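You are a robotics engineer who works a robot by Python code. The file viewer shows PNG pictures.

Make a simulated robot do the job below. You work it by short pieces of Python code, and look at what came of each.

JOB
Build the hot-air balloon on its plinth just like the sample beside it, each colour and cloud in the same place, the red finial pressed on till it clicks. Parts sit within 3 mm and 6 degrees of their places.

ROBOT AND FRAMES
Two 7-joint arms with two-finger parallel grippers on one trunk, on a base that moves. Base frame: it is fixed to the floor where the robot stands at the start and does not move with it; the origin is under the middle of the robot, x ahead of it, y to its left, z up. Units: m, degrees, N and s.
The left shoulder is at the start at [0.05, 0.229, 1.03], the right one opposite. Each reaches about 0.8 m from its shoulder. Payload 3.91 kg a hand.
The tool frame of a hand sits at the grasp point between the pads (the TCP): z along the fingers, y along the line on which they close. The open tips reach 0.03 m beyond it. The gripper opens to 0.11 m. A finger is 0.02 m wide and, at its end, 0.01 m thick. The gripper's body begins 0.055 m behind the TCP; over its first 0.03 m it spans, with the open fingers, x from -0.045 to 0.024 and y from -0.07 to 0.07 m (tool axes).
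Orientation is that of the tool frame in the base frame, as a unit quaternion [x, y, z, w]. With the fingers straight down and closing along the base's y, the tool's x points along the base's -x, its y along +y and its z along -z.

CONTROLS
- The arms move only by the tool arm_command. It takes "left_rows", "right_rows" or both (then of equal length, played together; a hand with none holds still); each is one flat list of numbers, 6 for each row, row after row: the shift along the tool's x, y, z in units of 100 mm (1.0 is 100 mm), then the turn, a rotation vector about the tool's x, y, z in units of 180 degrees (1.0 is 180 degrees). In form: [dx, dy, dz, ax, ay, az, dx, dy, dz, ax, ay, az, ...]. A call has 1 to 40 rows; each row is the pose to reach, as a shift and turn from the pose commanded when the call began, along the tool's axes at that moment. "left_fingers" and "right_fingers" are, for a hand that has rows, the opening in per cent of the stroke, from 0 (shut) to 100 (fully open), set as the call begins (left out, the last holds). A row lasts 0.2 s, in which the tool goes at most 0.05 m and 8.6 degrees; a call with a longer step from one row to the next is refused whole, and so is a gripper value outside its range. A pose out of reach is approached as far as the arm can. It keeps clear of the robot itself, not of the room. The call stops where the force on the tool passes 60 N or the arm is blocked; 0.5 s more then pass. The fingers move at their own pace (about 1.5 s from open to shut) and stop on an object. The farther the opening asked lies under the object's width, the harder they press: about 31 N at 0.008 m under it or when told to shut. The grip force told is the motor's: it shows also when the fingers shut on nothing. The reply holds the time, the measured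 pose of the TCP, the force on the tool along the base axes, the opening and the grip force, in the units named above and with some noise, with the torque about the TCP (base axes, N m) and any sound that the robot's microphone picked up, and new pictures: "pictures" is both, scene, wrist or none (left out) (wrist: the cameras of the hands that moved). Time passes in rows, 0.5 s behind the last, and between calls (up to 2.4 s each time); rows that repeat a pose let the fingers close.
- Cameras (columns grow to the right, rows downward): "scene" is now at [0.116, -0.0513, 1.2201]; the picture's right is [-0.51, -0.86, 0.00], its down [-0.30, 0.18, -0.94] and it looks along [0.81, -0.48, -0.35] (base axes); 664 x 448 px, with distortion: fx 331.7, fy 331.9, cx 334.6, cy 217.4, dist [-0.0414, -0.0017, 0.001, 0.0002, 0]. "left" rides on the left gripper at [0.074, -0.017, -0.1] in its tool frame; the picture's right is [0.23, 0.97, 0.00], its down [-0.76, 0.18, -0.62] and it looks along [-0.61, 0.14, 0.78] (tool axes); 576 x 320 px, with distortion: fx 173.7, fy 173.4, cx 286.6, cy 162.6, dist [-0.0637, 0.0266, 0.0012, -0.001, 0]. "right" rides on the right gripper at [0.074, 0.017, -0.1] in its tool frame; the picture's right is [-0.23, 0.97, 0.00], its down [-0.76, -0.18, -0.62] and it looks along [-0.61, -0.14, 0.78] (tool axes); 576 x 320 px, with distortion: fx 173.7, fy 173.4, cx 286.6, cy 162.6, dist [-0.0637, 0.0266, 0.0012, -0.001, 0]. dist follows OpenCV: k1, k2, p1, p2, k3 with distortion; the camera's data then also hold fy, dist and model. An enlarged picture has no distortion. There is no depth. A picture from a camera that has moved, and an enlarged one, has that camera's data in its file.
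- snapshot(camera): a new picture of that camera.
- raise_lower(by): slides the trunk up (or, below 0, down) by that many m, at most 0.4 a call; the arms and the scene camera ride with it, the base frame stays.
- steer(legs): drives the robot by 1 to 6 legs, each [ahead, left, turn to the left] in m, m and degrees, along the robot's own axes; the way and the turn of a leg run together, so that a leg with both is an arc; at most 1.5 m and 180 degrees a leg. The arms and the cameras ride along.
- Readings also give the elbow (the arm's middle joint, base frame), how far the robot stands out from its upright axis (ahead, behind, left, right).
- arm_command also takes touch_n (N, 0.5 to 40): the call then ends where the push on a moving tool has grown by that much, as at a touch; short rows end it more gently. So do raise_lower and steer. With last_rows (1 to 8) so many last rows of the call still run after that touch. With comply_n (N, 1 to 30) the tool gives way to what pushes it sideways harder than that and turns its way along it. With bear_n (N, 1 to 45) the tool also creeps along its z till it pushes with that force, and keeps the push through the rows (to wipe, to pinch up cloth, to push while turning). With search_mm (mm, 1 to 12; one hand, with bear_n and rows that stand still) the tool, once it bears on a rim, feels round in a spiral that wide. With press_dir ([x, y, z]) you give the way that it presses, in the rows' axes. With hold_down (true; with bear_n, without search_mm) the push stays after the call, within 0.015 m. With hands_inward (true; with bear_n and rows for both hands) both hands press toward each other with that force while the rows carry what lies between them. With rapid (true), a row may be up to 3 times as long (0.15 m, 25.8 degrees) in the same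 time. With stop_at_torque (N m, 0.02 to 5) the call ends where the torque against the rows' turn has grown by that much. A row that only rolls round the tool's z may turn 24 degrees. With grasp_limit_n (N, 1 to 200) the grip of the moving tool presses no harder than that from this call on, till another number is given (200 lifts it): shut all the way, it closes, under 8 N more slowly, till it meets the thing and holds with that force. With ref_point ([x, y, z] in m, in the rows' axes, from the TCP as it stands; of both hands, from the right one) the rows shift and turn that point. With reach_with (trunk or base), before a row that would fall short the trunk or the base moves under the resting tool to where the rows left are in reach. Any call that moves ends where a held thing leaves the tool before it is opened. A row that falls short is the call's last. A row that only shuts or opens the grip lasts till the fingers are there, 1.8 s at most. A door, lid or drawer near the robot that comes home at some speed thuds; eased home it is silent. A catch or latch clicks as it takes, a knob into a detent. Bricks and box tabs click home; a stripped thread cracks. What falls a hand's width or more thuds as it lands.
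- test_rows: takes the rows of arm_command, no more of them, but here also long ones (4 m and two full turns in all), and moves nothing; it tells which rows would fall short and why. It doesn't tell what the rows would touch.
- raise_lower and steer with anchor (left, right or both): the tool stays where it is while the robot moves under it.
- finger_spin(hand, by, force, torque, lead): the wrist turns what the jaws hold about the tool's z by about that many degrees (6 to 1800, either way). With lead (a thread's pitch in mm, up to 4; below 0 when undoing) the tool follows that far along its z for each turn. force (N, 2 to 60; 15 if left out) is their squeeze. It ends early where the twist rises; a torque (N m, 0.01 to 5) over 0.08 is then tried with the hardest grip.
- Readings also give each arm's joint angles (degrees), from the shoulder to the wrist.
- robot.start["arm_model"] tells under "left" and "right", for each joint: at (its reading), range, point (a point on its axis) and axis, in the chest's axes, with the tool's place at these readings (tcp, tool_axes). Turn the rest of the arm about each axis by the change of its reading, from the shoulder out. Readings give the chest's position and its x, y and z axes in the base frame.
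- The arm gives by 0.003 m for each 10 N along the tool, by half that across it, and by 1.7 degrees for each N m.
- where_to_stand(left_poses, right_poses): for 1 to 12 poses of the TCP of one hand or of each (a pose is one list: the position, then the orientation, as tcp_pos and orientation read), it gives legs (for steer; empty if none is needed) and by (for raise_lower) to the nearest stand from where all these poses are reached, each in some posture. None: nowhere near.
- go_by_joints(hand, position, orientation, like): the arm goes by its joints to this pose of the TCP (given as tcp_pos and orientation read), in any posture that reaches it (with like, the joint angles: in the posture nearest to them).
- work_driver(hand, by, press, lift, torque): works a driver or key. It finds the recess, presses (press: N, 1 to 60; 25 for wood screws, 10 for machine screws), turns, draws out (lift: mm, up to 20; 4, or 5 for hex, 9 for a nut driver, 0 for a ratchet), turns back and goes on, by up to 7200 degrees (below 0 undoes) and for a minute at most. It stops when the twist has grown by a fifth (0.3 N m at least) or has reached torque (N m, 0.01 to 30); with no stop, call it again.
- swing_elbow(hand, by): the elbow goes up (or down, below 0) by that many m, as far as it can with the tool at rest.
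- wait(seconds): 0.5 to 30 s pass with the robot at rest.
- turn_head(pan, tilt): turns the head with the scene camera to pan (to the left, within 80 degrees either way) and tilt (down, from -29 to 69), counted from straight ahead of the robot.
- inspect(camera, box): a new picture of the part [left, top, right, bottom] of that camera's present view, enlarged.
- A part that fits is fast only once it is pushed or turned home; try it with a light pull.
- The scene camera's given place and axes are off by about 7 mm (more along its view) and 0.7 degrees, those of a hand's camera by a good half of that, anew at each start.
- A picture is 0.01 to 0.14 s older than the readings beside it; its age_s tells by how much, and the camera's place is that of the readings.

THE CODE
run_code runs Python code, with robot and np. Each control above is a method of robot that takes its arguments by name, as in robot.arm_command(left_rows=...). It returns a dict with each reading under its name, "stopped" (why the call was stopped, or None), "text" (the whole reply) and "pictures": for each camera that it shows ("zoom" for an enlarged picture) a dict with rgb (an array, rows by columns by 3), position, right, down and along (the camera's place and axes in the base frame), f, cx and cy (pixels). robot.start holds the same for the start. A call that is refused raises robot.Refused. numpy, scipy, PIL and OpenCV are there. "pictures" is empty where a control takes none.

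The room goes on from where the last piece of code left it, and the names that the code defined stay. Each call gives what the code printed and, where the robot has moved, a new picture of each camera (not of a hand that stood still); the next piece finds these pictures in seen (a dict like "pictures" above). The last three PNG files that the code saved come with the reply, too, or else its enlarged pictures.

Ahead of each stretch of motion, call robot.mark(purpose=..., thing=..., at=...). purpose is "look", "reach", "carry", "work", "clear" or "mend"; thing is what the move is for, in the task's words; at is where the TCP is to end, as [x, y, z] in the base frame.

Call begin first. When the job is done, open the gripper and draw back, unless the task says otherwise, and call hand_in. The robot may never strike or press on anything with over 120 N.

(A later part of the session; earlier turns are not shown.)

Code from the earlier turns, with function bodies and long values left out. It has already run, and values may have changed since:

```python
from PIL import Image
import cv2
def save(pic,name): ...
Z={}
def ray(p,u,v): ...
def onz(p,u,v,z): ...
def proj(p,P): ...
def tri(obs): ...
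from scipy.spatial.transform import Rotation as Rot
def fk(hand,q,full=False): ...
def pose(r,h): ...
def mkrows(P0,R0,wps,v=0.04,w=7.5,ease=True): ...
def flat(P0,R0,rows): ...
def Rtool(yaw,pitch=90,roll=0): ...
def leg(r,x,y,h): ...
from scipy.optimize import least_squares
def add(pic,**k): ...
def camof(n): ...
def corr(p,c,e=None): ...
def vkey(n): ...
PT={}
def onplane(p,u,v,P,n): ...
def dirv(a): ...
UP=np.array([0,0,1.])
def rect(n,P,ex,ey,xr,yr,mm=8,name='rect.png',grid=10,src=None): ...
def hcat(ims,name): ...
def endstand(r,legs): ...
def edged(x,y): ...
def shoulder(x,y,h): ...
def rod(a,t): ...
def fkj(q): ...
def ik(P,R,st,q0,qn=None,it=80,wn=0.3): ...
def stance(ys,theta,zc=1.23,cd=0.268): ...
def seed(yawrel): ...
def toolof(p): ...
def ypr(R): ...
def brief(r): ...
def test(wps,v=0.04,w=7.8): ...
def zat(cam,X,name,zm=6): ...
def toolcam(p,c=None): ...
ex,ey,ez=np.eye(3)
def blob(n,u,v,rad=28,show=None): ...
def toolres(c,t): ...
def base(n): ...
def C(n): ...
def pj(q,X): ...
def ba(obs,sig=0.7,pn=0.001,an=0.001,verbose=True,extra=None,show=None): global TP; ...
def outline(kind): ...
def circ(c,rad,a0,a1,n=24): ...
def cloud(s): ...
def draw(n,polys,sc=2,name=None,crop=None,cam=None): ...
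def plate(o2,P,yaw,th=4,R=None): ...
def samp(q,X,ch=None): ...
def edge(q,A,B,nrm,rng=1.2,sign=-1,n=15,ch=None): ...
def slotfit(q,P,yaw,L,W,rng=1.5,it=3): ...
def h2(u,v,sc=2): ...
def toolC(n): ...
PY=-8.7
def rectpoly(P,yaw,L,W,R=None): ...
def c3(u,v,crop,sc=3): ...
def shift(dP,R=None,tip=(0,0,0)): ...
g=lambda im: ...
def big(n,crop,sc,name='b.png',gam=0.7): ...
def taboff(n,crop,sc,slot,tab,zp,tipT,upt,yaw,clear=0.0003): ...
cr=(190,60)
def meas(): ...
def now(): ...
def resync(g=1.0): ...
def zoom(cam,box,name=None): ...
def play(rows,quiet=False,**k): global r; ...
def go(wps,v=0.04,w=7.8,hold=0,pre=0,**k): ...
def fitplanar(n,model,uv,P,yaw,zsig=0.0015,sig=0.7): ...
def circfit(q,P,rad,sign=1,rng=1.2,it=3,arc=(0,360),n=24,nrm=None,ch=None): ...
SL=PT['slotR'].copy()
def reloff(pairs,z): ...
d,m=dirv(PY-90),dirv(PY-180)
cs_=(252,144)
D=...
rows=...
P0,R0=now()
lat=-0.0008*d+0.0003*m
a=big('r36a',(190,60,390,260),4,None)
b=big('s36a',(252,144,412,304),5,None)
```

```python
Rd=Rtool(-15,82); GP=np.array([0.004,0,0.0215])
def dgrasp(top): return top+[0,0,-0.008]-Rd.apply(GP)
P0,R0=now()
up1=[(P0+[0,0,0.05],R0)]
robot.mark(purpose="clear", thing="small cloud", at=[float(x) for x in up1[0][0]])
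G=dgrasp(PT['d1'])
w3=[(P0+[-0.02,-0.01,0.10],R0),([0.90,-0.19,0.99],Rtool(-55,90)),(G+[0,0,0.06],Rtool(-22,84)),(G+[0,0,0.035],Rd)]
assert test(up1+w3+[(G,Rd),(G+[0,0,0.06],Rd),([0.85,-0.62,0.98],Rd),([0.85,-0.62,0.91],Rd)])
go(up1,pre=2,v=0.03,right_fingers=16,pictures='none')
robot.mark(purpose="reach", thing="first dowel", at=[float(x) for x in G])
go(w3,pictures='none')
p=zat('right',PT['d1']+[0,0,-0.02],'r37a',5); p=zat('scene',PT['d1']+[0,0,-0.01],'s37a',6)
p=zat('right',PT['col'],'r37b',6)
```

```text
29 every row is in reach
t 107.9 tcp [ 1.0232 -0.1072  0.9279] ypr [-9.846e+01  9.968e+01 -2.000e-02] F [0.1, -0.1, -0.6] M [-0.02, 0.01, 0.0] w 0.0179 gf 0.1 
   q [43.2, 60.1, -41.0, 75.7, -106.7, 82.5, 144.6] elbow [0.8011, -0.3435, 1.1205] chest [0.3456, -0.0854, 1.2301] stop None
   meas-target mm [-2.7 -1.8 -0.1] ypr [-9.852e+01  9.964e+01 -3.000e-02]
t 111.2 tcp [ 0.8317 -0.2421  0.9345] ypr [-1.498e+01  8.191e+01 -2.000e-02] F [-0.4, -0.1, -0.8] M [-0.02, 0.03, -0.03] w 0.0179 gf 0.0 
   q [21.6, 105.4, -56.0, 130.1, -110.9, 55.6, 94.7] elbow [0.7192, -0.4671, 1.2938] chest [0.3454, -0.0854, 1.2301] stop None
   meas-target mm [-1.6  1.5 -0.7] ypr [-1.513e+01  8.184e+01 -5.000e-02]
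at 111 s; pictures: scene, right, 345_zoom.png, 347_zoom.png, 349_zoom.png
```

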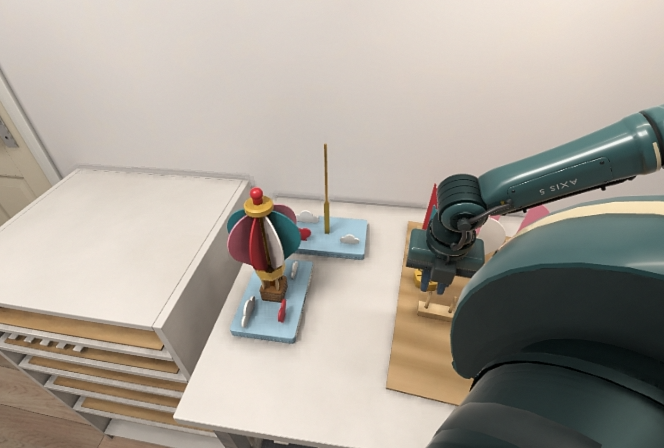

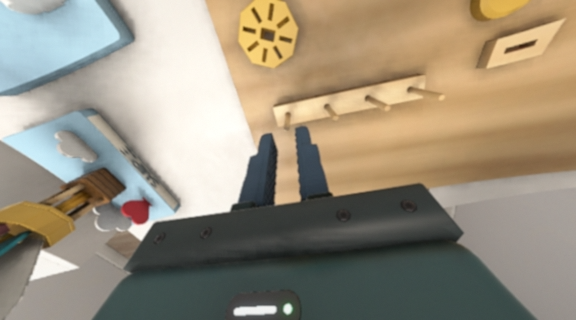

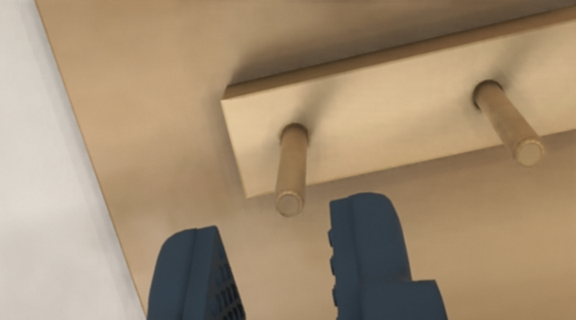

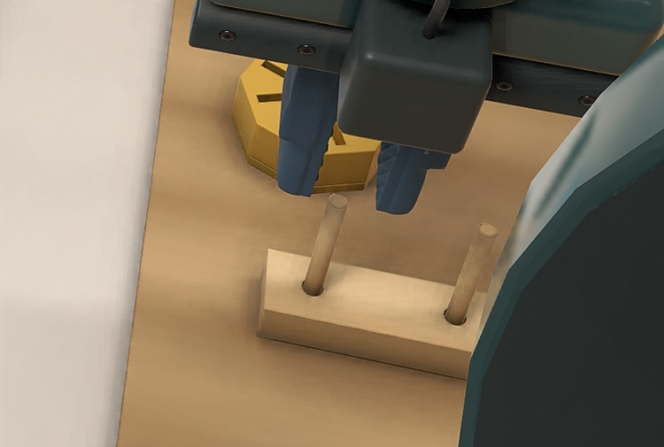

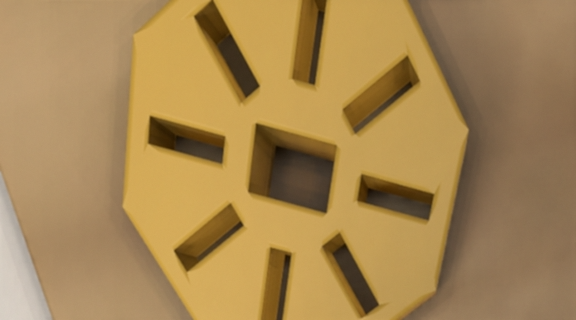

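```python
add('r37a',d1=(289.5,202.5),d2=(530,152)); add('r37b',col=(293,168)); add('s37a',d1=(338,200),d2=(488,229))
p=zat('right',(PT['d3']+PT['d4'])/2,'r37c',5); save(p,'a.png')
t1,t2=onz(C('r37a'),289.5,202.5,PT['d1'][2]),onz(C('r37a'),530,152,PT['d1'][2]); print(t1,np.linalg.norm(t1-t2),np.linalg.norm(PT['d1']-PT['d2']))
DT,_=fitplanar('r37a',[(0,0),(0,-44.9)],[(289.5,202.5),(530,152)],PT['d1'],-15)
G=dgrasp(DT)
robot.mark(purpose="reach", thing="first dowel", at=[float(x) for x in G])
go([(G,Rd)],v=0.014,pictures='none')
p=zat('right',DT+[0,0,-0.012],'r38a',6); Pq,Rq=toolC('r38a')
draw('r38a',[([DT],(0,255,0)),([DT+[0,0,-0.046]],(0,255,0)),([Pq+Rq.apply(GP)+[0,0,0.008]],(255,0,0))],sc=2,name='b.png');
```

```text
[ 0.8398212  -0.24662152  0.88721999] 0.045270539873387736 0.044960607553383325
fit [ 840.14 -246.86  888.3   -15.3 ] res [ 0.2 -0.1 -0.2  0.   0.7]
t 112.4 tcp [ 0.833  -0.2463  0.9009] ypr [-1.498e+01  8.202e+01 -1.000e-02] F [0.2, 0.2, 0.7] M [0.0, 0.01, 0.03] w 0.0179 gf 0.1 
   q [19.4, 101.4, -58.6, 126.9, -116.2, 53.3, 96.4] elbow [0.7317, -0.4631, 1.2759] chest [0.3456, -0.0854, 1.2301] stop None
   meas-target mm [-0.1 -1.1  0.8] ypr [-1.509e+01  8.194e+01 -4.000e-02]
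at 112 s; pictures: scene, right, a.png, b.png
```

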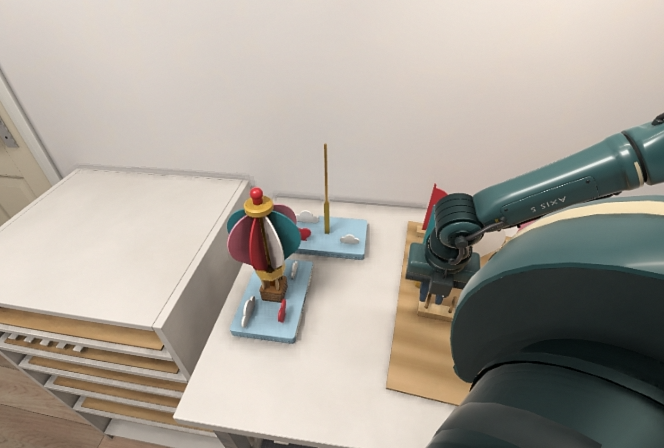

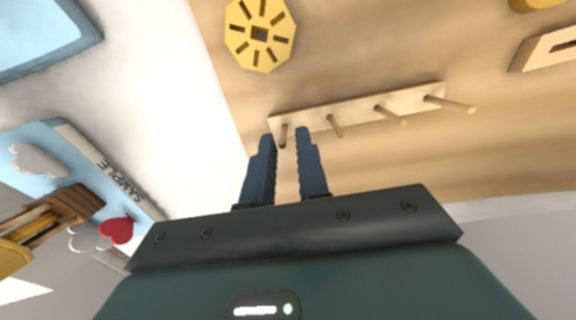

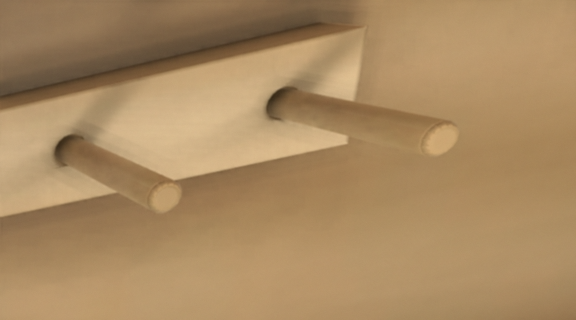

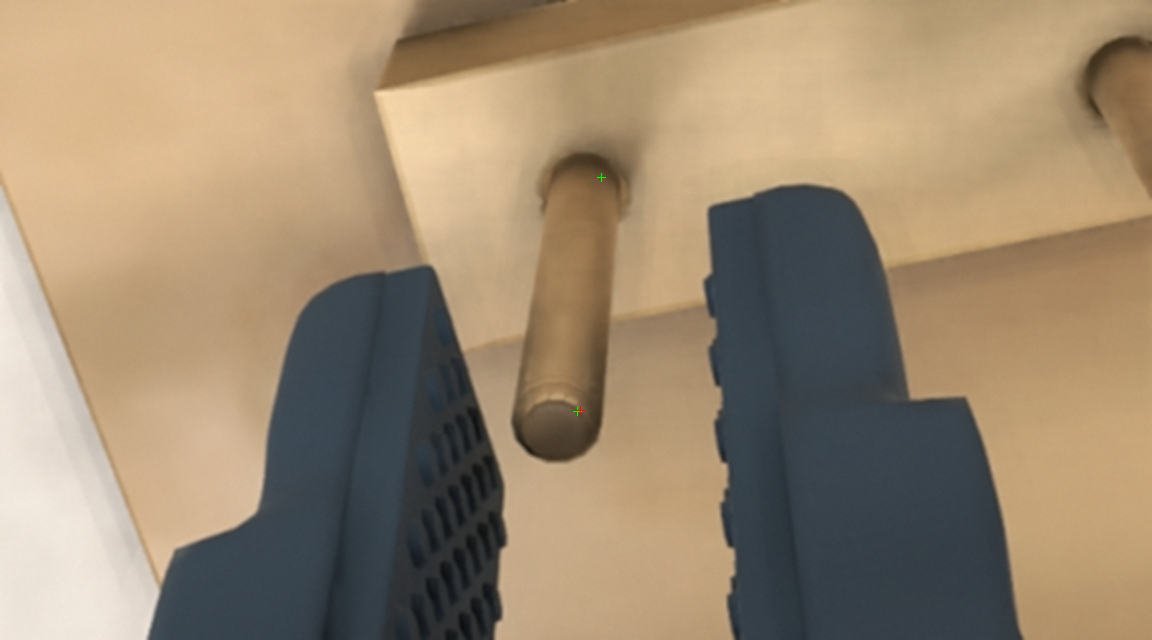

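```python
add('r37c',d3=(166,197),d4=(441,139))
t=onz(C('r38a'),*h2(557,429),DT[2]); o=Rq.inv().apply(t-Pq); print(o*1000)
go([shift(o[1]*dirv(-105))],right_fingers=0,grasp_limit_n=16,hold=3,pictures='none')
p=zat('right',DT+[0,0,-0.02],'r39a',6)
P0,R0=now()
robot.mark(purpose="carry", thing="first dowel", at=[0.826,-0.609,0.912])
go([(P0+[0,0,0.035],R0)],v=0.014,pictures='none')
p=zat('right',DT+[0,0,-0.0],'r40a',6); p=zat('scene',DT+[0,0,-0.0],'s40a',6)
hcat([big('r39a',(188,30,388,300),3,None),big('r40a',(188,30,388,300),3,None)],'a.png'); big('s40a',(232,100,432,400),3);
```

```text
[ 4.05067609 -1.82121827 13.64450537]
t 113.2 tcp [ 0.8343 -0.2432  0.9021] ypr [-1.498e+01  8.202e+01 -1.000e-02] F [0.0, 0.2, -0.5] M [0.01, 0.01, 0.01] w 0.0048 gf 30.6 
   q [19.5, 101.0, -58.3, 126.9, -116.2, 53.9, 96.6] elbow [0.731, -0.4642, 1.271] chest [0.3455, -0.0854, 1.2301] stop None
   meas-target mm [ 0.2 -0.3  0.8] ypr [-15.18  81.93   0.  ]
t 114.7 tcp [ 0.8328 -0.2436  0.9366] ypr [-1.498e+01  8.191e+01 -2.000e-02] F [-0.4, 0.4, 0.6] M [-0.01, 0.04, 0.04] w 0.0048 gf 16.2 
   q [21.7, 106.0, -55.8, 130.2, -110.2, 55.4, 94.2] elbow [0.7204, -0.467, 1.2975] chest [0.3456, -0.0854, 1.2301] stop None
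   meas-target mm [-1.2 -0.5  0. ] ypr [-1.511e+01  8.179e+01 -4.000e-02]
at 115 s; pictures: scene, right, a.png, b.png
```

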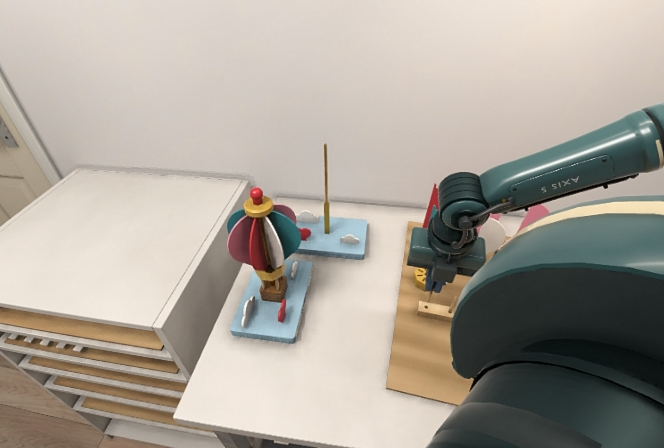

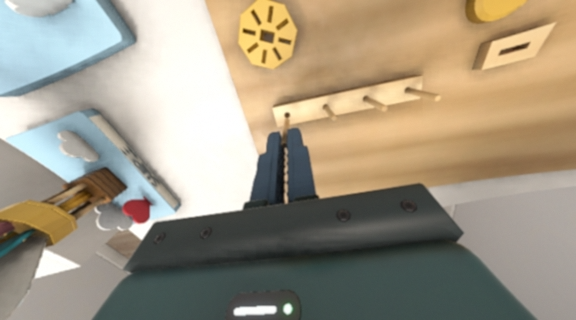

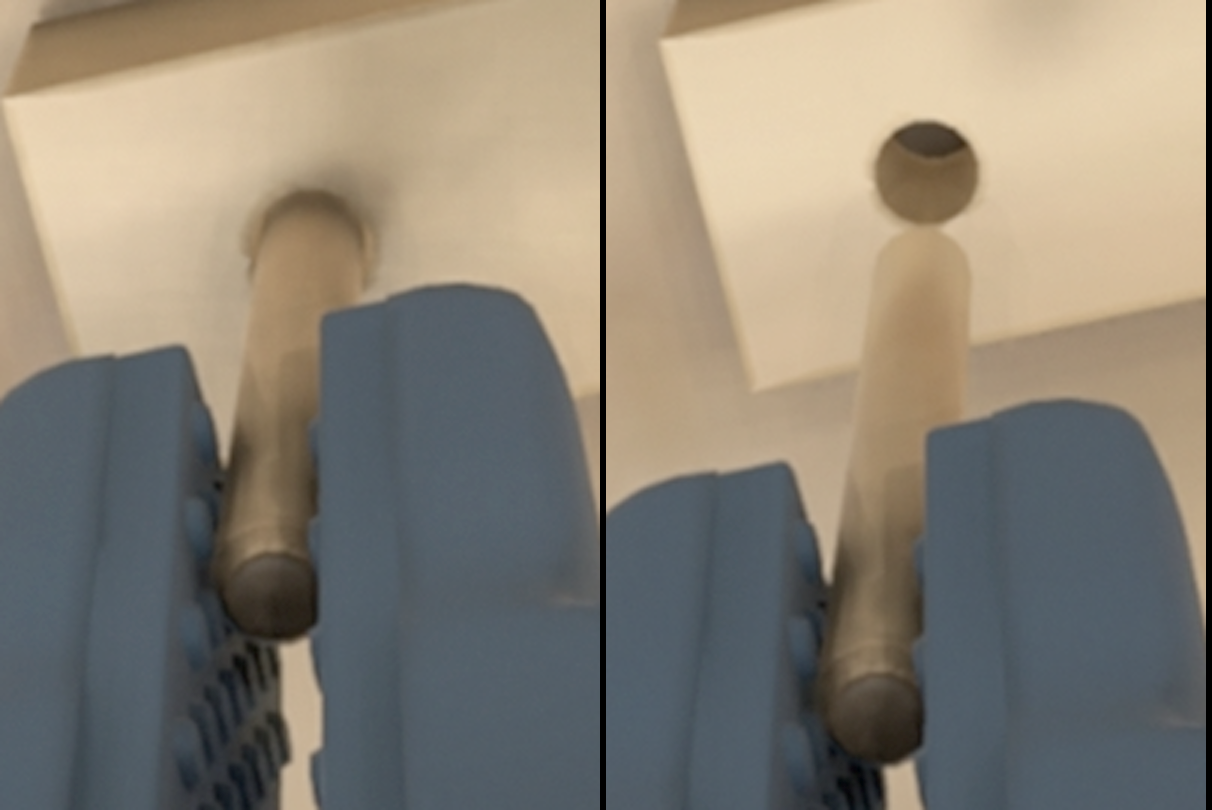

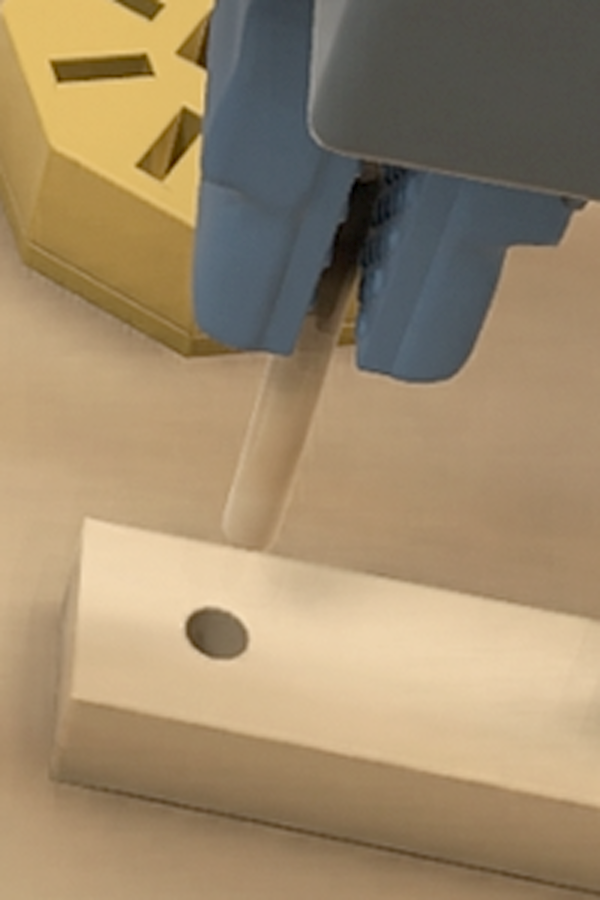

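```python
cd=(188,30); tc=toolcam(Z['r40a'])
def dowel_in_hand(n,top_uv,tip_uv,ztop):
    tc=toolcam(Z[n]); top=onplane(tc,*top_uv,[0,0,ztop],ez); o,dd=ray(tc,*tip_uv)
    from scipy.optimize import brentq
    t=brentq(lambda t: np.linalg.norm(o+t*dd-top)-0.059,0.16,0.25); ring=o+t*dd; ax=(ring-top)/0.059; tip=top+0.06*ax
    print('top',(top*1000).round(2),'tip',(tip*1000).round(2),'lean x,y deg',np.degrees(np.arctan2(ax[:2],ax[2])).round(2)); return top,tip,ax
topT,tipT,axT=dowel_in_hand('r40a',c3(877-606,718,cd),c3(924-606,275,cd),0.0140)
def ring(P,ax,rad):
    a=np.cross(ax,[0,1,0]);a/=np.linalg.norm(a);b=np.cross(ax,a); t=np.linspace(0,2*np.pi,40); return P+rad*1e-3*(np.cos(t)[:,None]*a+np.sin(t)[:,None]*b)
def dowelpolys(top,tip,ax): return [(ring(top,ax,2.3),(255,0,0)),(ring(tip-0.001*ax,ax,3),(255,0,0)),(ring(tip,ax,2.2),(0,0,255))]
a=draw('r40a',dowelpolys(topT,tipT,axT),sc=4,crop=(238,80,338,300),cam=tc)
Pq,Rq=toolC('r40a'); W=lambda X:Pq+Rq.apply(X)
b=draw('s40a',dowelpolys(W(topT),W(tipT),Rq.apply(axT))+[(ring(DT-[0,0,0.046],UP,3.5),(0,255,0))],sc=4,crop=(262,150,392,340)); hcat([a,b],'a.png')
```

```text
top [ 4.29 -0.17 14.  ] tip [-3.06  0.48 73.54] lean x,y deg [-7.03  0.62]
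at 115 s; pictures: a.png
```

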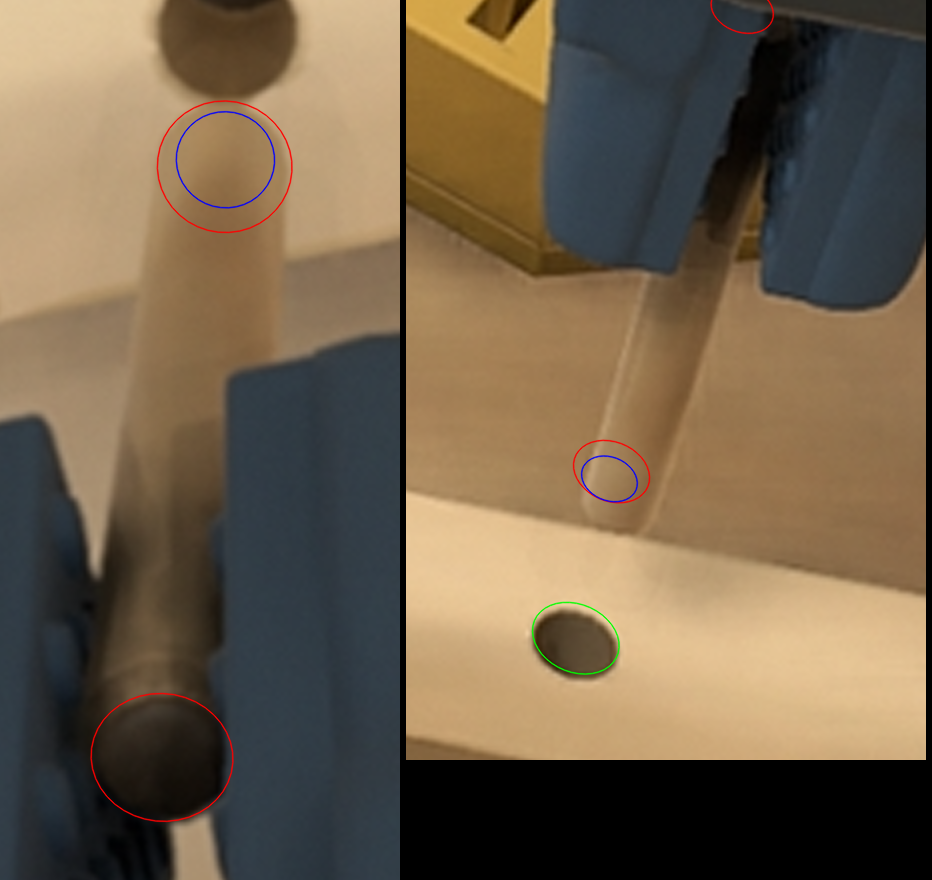

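```python
topT,tipT,axT=dowel_in_hand('r40a',c3(877-606,718,cd),c3(924-606,275,cd),0.016)
def carry_dowel(H,h=0.020):
    P0,R0=now(); T=H+[0,0,h]-Rd.apply(tipT)
    wps=[(P0+[0,-0.01,0.045],Rd),([T[0]-0.012,T[1]+0.05,0.992],Rd),(T+[0,0,0.03],Rd)]
    rows=mkrows(P0,R0,wps,0.04,7.8)+[(T+[0,0,z],Rd) for z in (0.02,0.012,0.006,0.002,0)]
    robot.mark(purpose="carry", thing="dowel", at=[float(x) for x in T-[0,0,h+0.015]])
    return play(rows,pictures='none')
carry_dowel(PT['bC'])
p=zat('right',PT['bas'],'r41a',6); Image.fromarray(cv2.resize(p['rgb'],None,fx=2,fy=2,interpolation=cv2.INTER_CUBIC)).save('b.png')
```

```text
top [ 3.02 -0.49 16.  ] tip [-3.99  0.28 75.58] lean x,y deg [-6.71  0.74]
t 118.4 tcp [ 0.8232 -0.6084  0.9522] ypr [-1.498e+01  8.191e+01 -2.000e-02] F [0.7, -0.8, -0.4] M [-0.02, 0.02, 0.0] w 0.0048 gf 16.1 
   q [58.0, 130.1, -108.4, 87.6, -61.4, 42.4, -0.9] elbow [0.5754, -0.5171, 1.3248] chest [0.3458, -0.0846, 1.2305] stop None
   meas-target mm [ 1.   0.2 -0.3] ypr [-15.08  81.91  -0.  ]
at 118 s; pictures: scene, right, b.png
```

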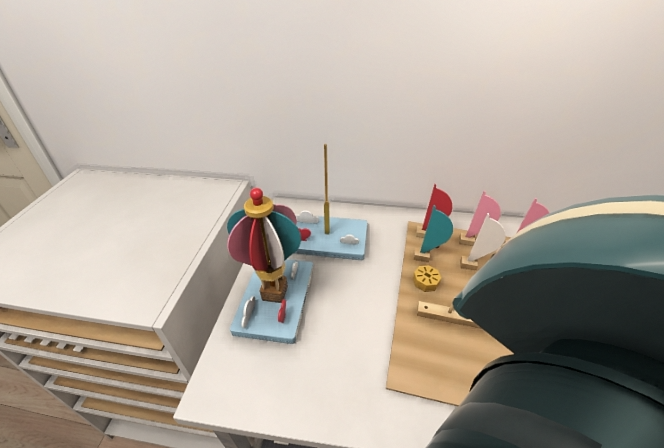

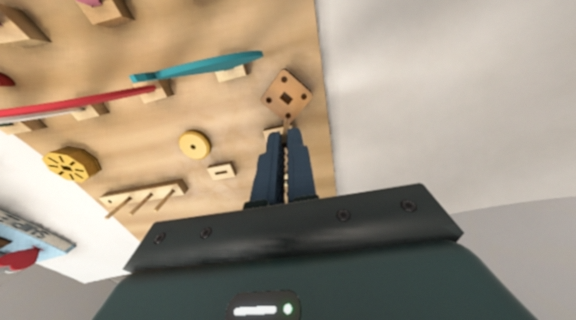

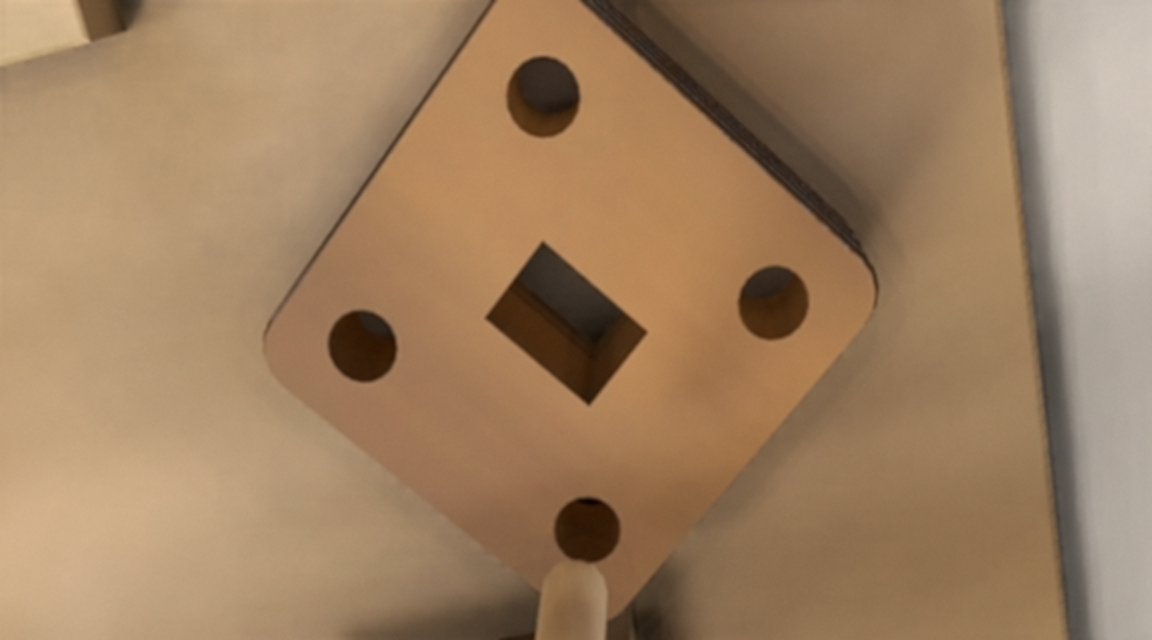

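```python
HM={'bA':(14,-14),'bB':(-14,-14),'bC':(-14,14),'bD':(14,14)}
def basketfit(n,P,yaw,keys=('bA','bB','bC','bD'),guess=None,zsig=0.002,arcs={}):
    uv=[]
    for k in keys:
        g=onz(C(n),*guess[k],P[2]) if guess else P+Rot.from_euler('z',yaw,degrees=True).apply([*HM[k],0])*1e-3
        c,rd,e=circfit(C(n),g,3.3,rng=1.5 if guess is None else 0.8,arc=arcs.get(k,(0,360))); uv.append(pj(C(n),c)[0]); print(k,round(rd,2),round(e,3),end='; ')
    return fitplanar(n,[HM[k] for k in keys],uv,P,yaw,zsig=zsig,sig=0.3)
BP,BY=basketfit('r41a',PT['bas'],23,guess={'bA':h2(543,96),'bB':h2(774,302),'bC':h2(587,529),'bD':h2(363,346)})
Rb=Rot.from_euler('z',BY,degrees=True); HW={k:BP+Rb.apply([*HM[k],0])*1e-3 for k in HM}
pl=[]
for k in HM:
    for dep,col in ((0,(0,255,0)),(0.018,(255,0,0)),(0.030,(0,128,255))): pl.append((ring(HW[k]-[0,0,dep],UP,3.3),col))
for dep,col in ((0,(0,255,0)),(0.030,(0,128,255))): pl.append((rectpoly(BP-[0,0,dep],BY,12.6,8.6),col))
Z['tmp']=dict(Z['r41a']); Z['tmp']['rgb']=np.clip((Z['r41a']['rgb']/255.)**0.5*255,0,255).astype(np.uint8)
a=draw('tmp',pl,sc=3,crop=(150,10,420,300),cam=C('r41a')); b=big('r41a',(150,10,420,300),3,None,0.5); hcat([a,b],'a.png')
```

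```text
bA 3.31 0.007; bB 3.31 0.013; bC 3.29 0.011; bD 3.29 0.009; fit [ 847.28 -618.03  856.38   22.86] res [ 0.  -0.1 -0.1  0.1  0.  -0.1  0.   0.1  0. ]
at 118 s; pictures: a.png
```

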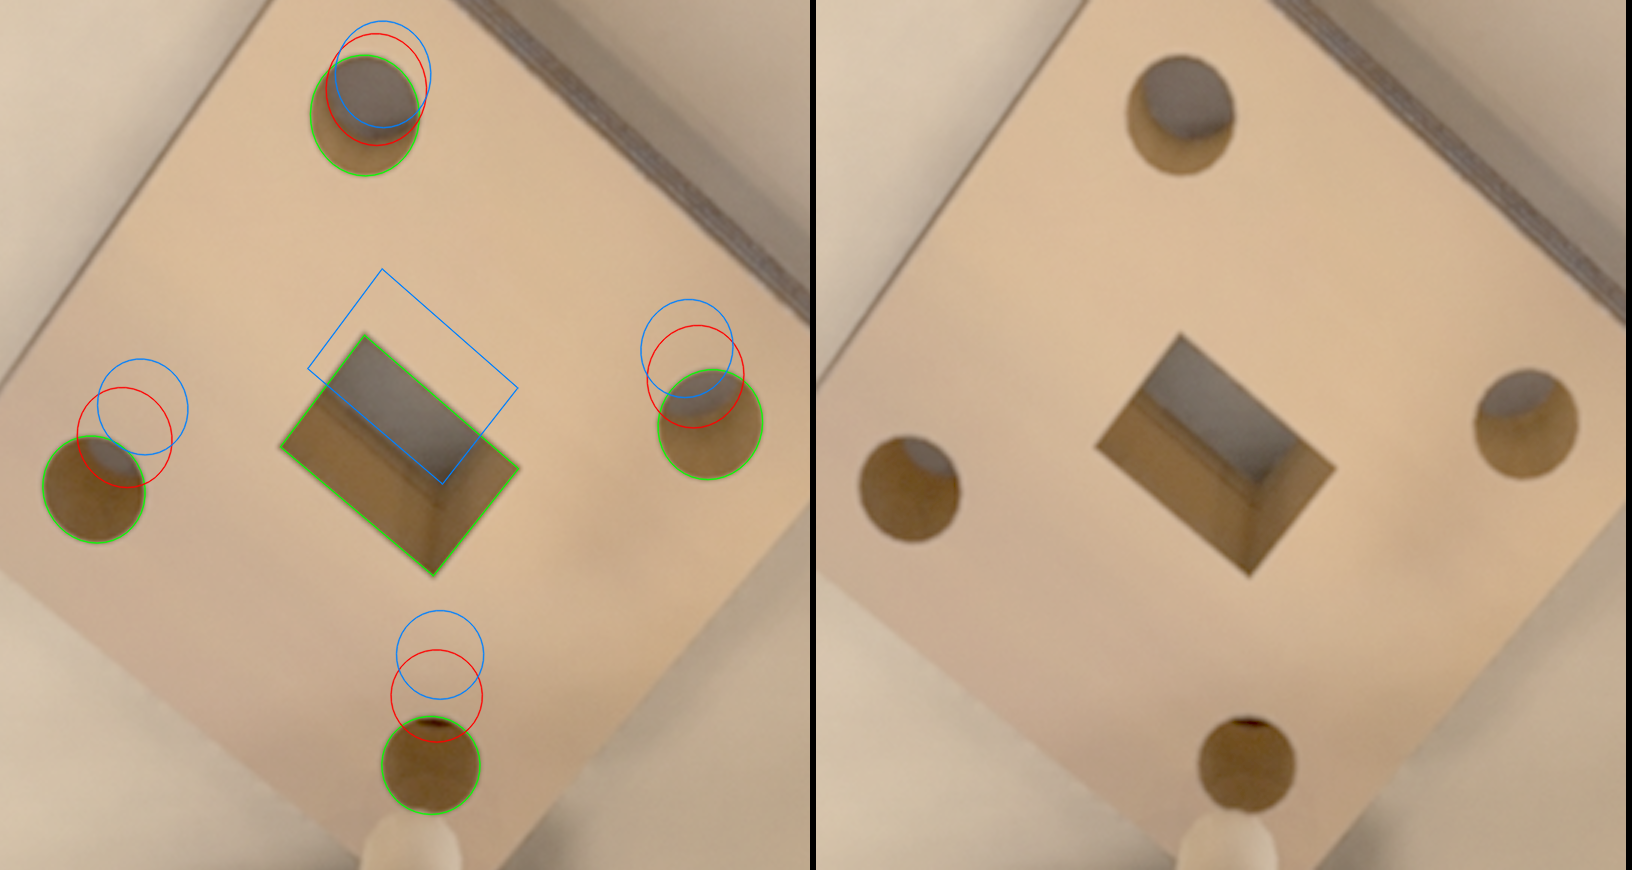

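```python
def tipw(n):
    Pq,Rq=toolC(n); return Pq+Rq.apply(tipT)
def down(D,steps,**k):
    """lateral part of D spread over the first rows of a slow descent; steps: fractions"""
    P0,R0=now(); D=np.array(D)
    rows=[(P0+np.array([D[0]*min(1,f*1.5),D[1]*min(1,f*1.5),D[2]*f]),R0) for f in steps]
    return play(rows,**k)
D=HW['bC']-tipw('r41a'); print(D*1000)
down(D+[0,0,0.005],(0.2,0.5,0.75,0.92,1),pictures='none')
p=zat('right',PT['bas']-0.004*dirv(-15),'r42a',6)
BP,BY=basketfit('r42a',BP,BY,keys=('bA','bB','bD')); Rb=Rot.from_euler('z',BY,degrees=True); HW={k:BP+Rb.apply([*HM[k],0])*1e-3 for k in HM}
D=HW['bC']-tipw('r42a'); print(D*1000)
Pq,Rq=toolC('r42a'); W=lambda X:Pq+Rq.apply(X)
draw('r42a',dowelpolys(W(topT),W(tipT),Rq.apply(axT))+[(ring(HW['bC'],UP,3.3),(0,255,0))],sc=5,crop=(220,170,370,320),name='a.png');
```

```text
[ -0.56508957  -0.28617198 -20.03442988]
t 119.6 tcp [ 0.8235 -0.6095  0.9369] ypr [-1.498e+01  8.202e+01 -1.000e-02] F [0.4, 0.6, 0.4] M [-0.02, -0.02, -0.06] w 0.0048 gf 16.1 
   q [59.2, 128.4, -110.9, 86.5, -61.2, 40.6, -1.2] elbow [0.5818, -0.5196, 1.3162] chest [0.3458, -0.0846, 1.2305] stop None
   meas-target mm [ 0.9 -1.2 -0.1] ypr [-1.517e+01  8.189e+01  1.000e-02]
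bA 3.31 0.015; bB 3.31 0.012; bD 3.29 0.01; fit [ 847.14 -617.61  855.96   22.77] res [ 0.1  0.  -0.  -0.1 -0.1  0.  -0.2]
[-0.49180476  0.81910527 -5.4090693 ]
at 120 s; pictures: scene, right, a.png
```

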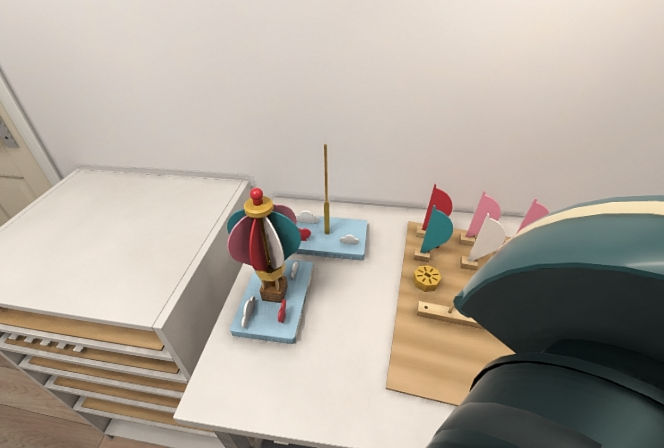

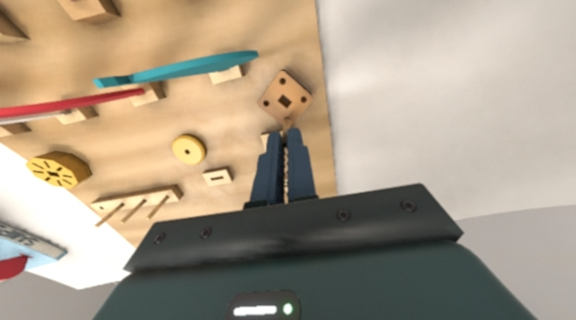

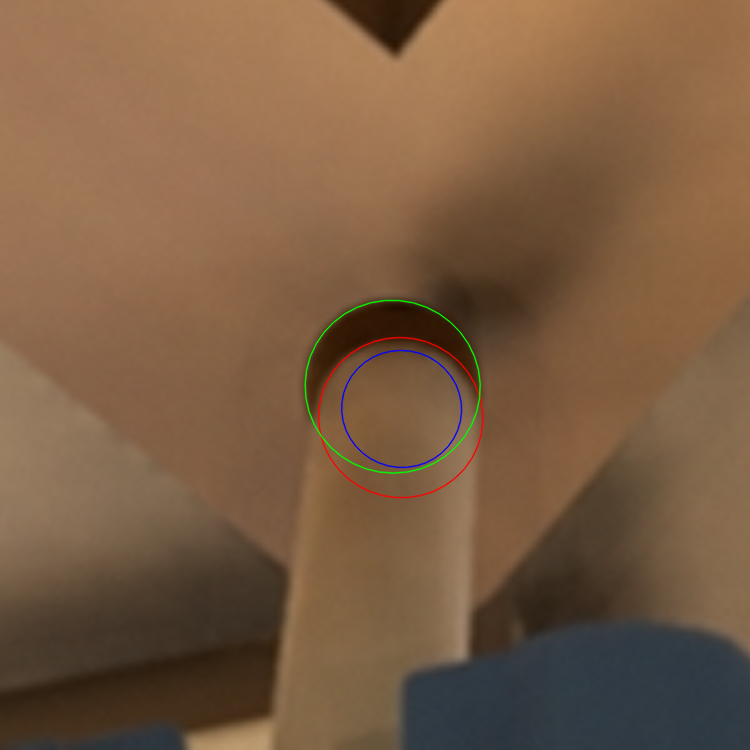

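```python
def insert(D,depth,touch=4,first=(0.3,0.6,0.9),v=0.004):
    P0,R0=now(); D=np.array(D); lat=np.array([D[0],D[1],0]); rows=[(P0+lat*min(1,f*1.6)+[0,0,D[2]*f],R0) for f in first]
    z=D[2]*first[-1]; zs=[]
    while z>D[2]-depth: z=max(z-(0.002 if z>D[2]-0.002 else v),D[2]-depth); zs.append(z)
    rows+=[(P0+lat+[0,0,z],R0) for z in zs]; z0=meas()[0]
    play(rows,touch_n=touch,pictures='none'); print('   went',((meas()[0]-z0)*1000).round(1),'past the mouth',round((z0[2]-meas()[0][2]+D[2])*1000,1))
robot.mark(purpose="work", thing="first dowel", at=[float(x) for x in now()[0]-[0,0,0.027]])
insert([-0.0004,0.0006,D[2]],0.0245)
p=zat('right',PT['bas']-0.004*dirv(-15),'r43a',5)
```

```text
t 121.5 tcp [ 0.824  -0.6093  0.9306] ypr [-1.498e+01  8.191e+01 -2.000e-02] F [0.2, 0.0, 0.1] M [0.01, 0.02, -0.01] w 0.0048 gf 16.3 
   q [59.5, 127.7, -112.1, 86.1, -61.0, 39.6, -1.3] elbow [0.5821, -0.5225, 1.312] chest [0.3459, -0.0847, 1.2305] stop stopped in row 7 (right hand): the force on the tool changed by as much as was asked; the commanded pose now lies on the row's line, as far along as the tool got
   > stopped in row 7 (right hand): the force on the tool changed by as much as was asked; the commanded pose now lies on the row's line, as far along as the tool got
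   meas-target mm [ 0.9 -1.  23.6] ypr [-1.511e+01  8.188e+01 -3.000e-02]
   went [-0.2  0.5 -6.3] past the mouth 0.9
at 121 s; pictures: scene, right, 389_zoom.png
```

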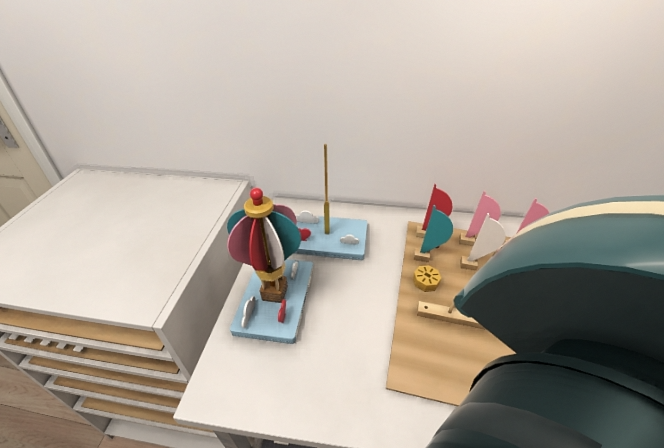

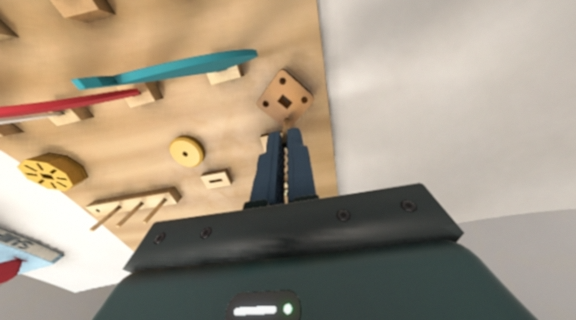

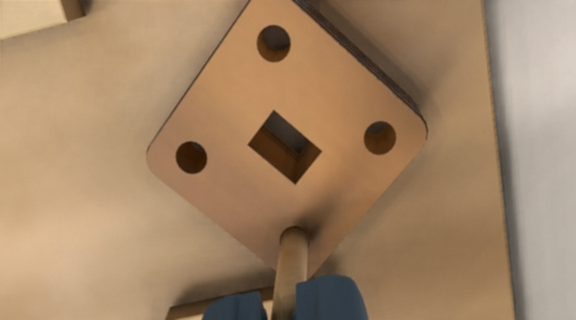

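```python
def dcheck(n,key,keys,name='a.png',**kw):
    global BP,BY,HW
    p=zat('right',BP+(HW[key]-BP)*0.2,n,6)
    BP,BY=basketfit(n,BP,BY,keys=keys,**kw); Rb=Rot.from_euler('z',BY,degrees=True); HW={k:BP+Rb.apply([*HM[k],0])*1e-3 for k in HM}
    D=HW[key]-tipw(n); print('D',(D*1000).round(2))
    Pq,Rq=toolC(n); W=lambda X:Pq+Rq.apply(X); u,v=pj(C(n),HW[key])[0].astype(int); crop=(max(u-50,0),max(v-40,0),u+50,min(v+70,320))
    a=draw(n,dowelpolys(W(topT),W(tipT),Rq.apply(axT))+[(ring(HW[key],UP,3.3),(0,255,0))],sc=6,crop=crop); hcat([a,big(n,crop,6,None,0.7)],name); return D
tipT=tipT+[-0.00015,-0.0002,0]
D=dcheck('r44a','bC',('bA','bB','bD'))
```

```text
bA 3.34 0.018; bB 3.33 0.013; bD 3.31 0.012; fit [ 848.27 -618.68  856.53   22.81] res [ 0.1  0.2  0.1 -0.1 -0.1 -0.1  0.3]
D [ 0.24 -0.18  1.52]
at 121 s; pictures: a.png
```

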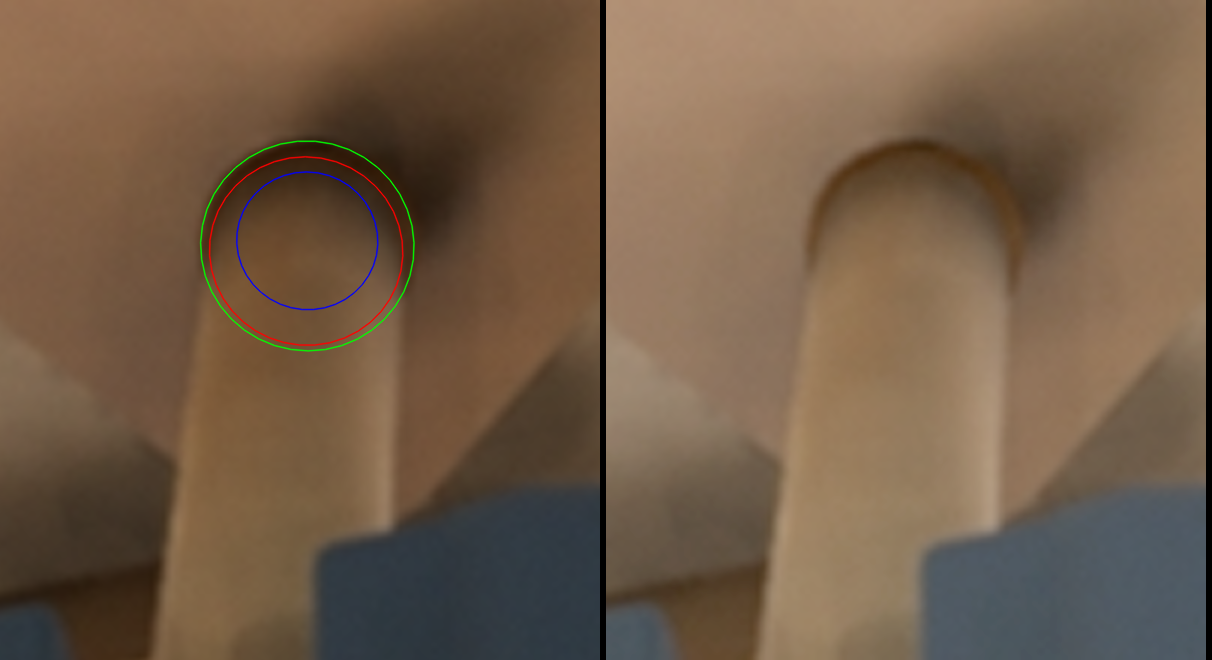

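```python
P0,R0=now(); lat=-0.0004*dirv(-15)+0.0002*dirv(-105); z0=meas()[0]
rows=[(P0+lat,R0),(P0+lat+[0,0,-0.0007],R0),(P0+lat+[0,0,-0.002],R0)]+[(P0+lat+[0,0,-z],R0) for z in (0.004,0.007,0.011,0.015,0.019,0.022,0.024)]
play(rows,touch_n=5,pictures='none'); print((meas()[0]-z0)*1000)
D=dcheck('r45a','bC',('bA','bB','bD'))
```

```text
t 124.2 tcp [ 0.8217 -0.6084  0.9102] ypr [-1.498e+01  8.191e+01 -2.000e-02] F [-0.6, 0.7, 1.4] M [0.02, 0.02, 0.0] w 0.0048 gf 16.2 
   q [61.3, 125.4, -115.9, 84.6, -60.4, 37.0, -1.8] elbow [0.592, -0.5237, 1.305] chest [0.3457, -0.0845, 1.2304] stop stopped in row 10 (right hand): the force on the tool changed by as much as was asked; the commanded pose now lies on the row's line, as far along as the tool got
   > stopped in row 10 (right hand): the force on the tool changed by as much as was asked; the commanded pose now lies on the row's line, as far along as the tool got
   meas-target mm [-0.6  1.1  3.2] ypr [-1.511e+01  8.188e+01 -3.000e-02]
[ -1.05137516   0.98979454 -20.75231982]
bA 3.45 0.116; bB 3.32 0.011; bD 3.3 0.007; fit [ 848.34 -617.92  860.04   23.35] res [  1.   18.    9.8 -10.1 -11.1  -9.1   1.8]
D [ 1.29 -0.57 25.79]
at 124 s; pictures: scene, right, a.png
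```

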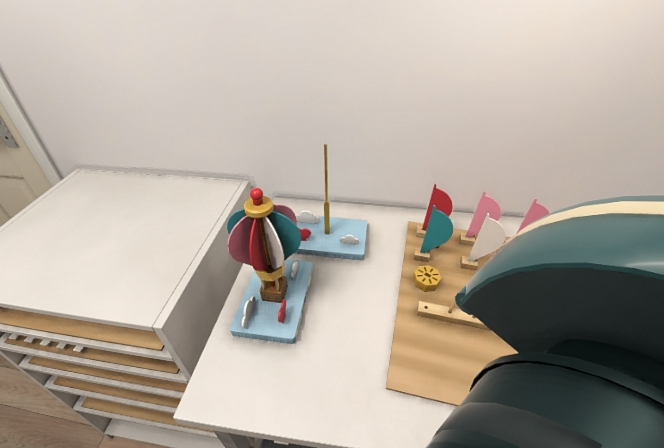

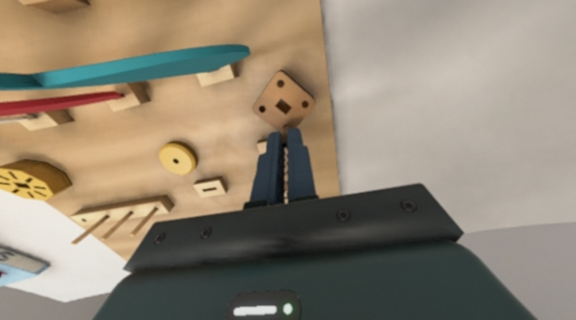

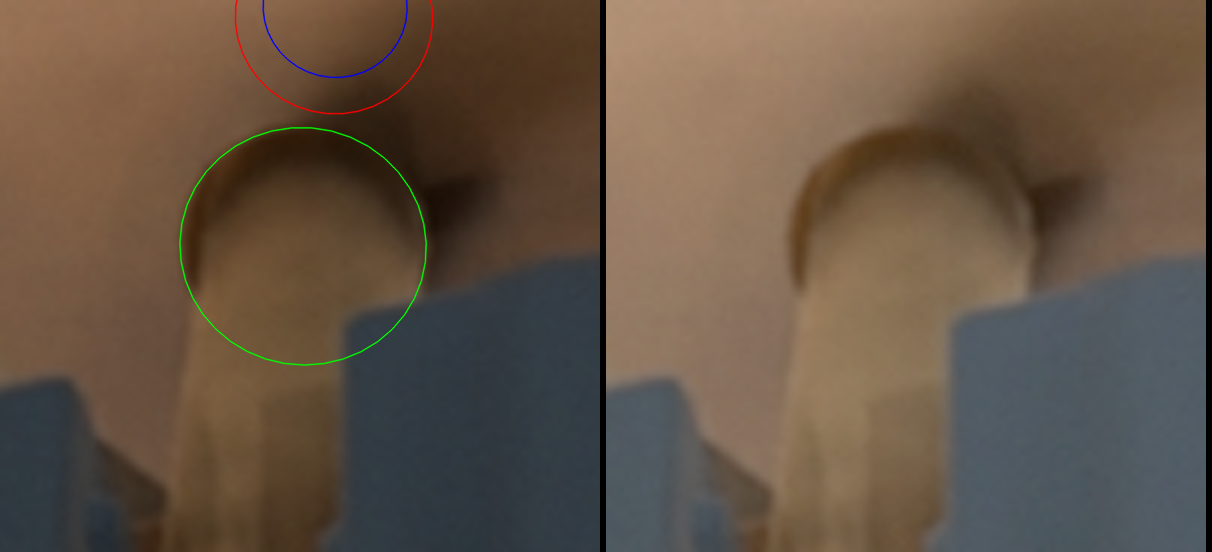

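```python
def to_dowel(k,nm):
    P0,R0=now(); G=dgrasp(PT[k])
    up1=[(P0+[0,0,0.04],Rd)]
    robot.mark(purpose="clear", thing="dowel", at=[float(x) for x in up1[0][0]])
    go(up1,pre=2,v=0.025,right_fingers=16,pictures='none',quiet=True)
    p=zat('right',PT['bas'],nm+'b',4)
    robot.mark(purpose="reach", thing="next dowel", at=[float(x) for x in G])
    P1,_=now(); rows=mkrows(P1,Rd,[(np.array([P1[0]-0.015,P1[1]+0.04,0.975]),Rd),(G+[0,-0.03,0.07],Rd),(G+[0,0,0.045],Rd)])+[(G+[0,0,z],Rd) for z in (0.034,0.026,0.022)]
    play(rows,pictures='none')
    p=zat('right',PT[k]+[0,0,-0.015],nm+'a',6); Pq,Rq=toolC(nm+'a')
    draw(nm+'a',[([PT[k]],(0,255,0))],sc=2,name='a.png'); save(Z[nm+'b'],'b.png')
to_dowel('d2','r46')
```

```text
t 128.6 tcp [ 0.8217 -0.2879  0.9205] ypr [-1.498e+01  8.191e+01 -2.000e-02] F [0.3, -0.8, -0.2] M [0.02, 0.01, -0.02] w 0.0178 gf 0.1 
   q [21.5, 111.9, -65.8, 130.1, -113.4, 44.5, 92.5] elbow [0.7051, -0.4693, 1.3257] chest [0.3458, -0.0839, 1.2303] stop None
   meas-target mm [ 0.1  0.  -1.3] ypr [-1.515e+01  8.185e+01  7.000e-02]
at 129 s; pictures: scene, right, a.png, b.png
```

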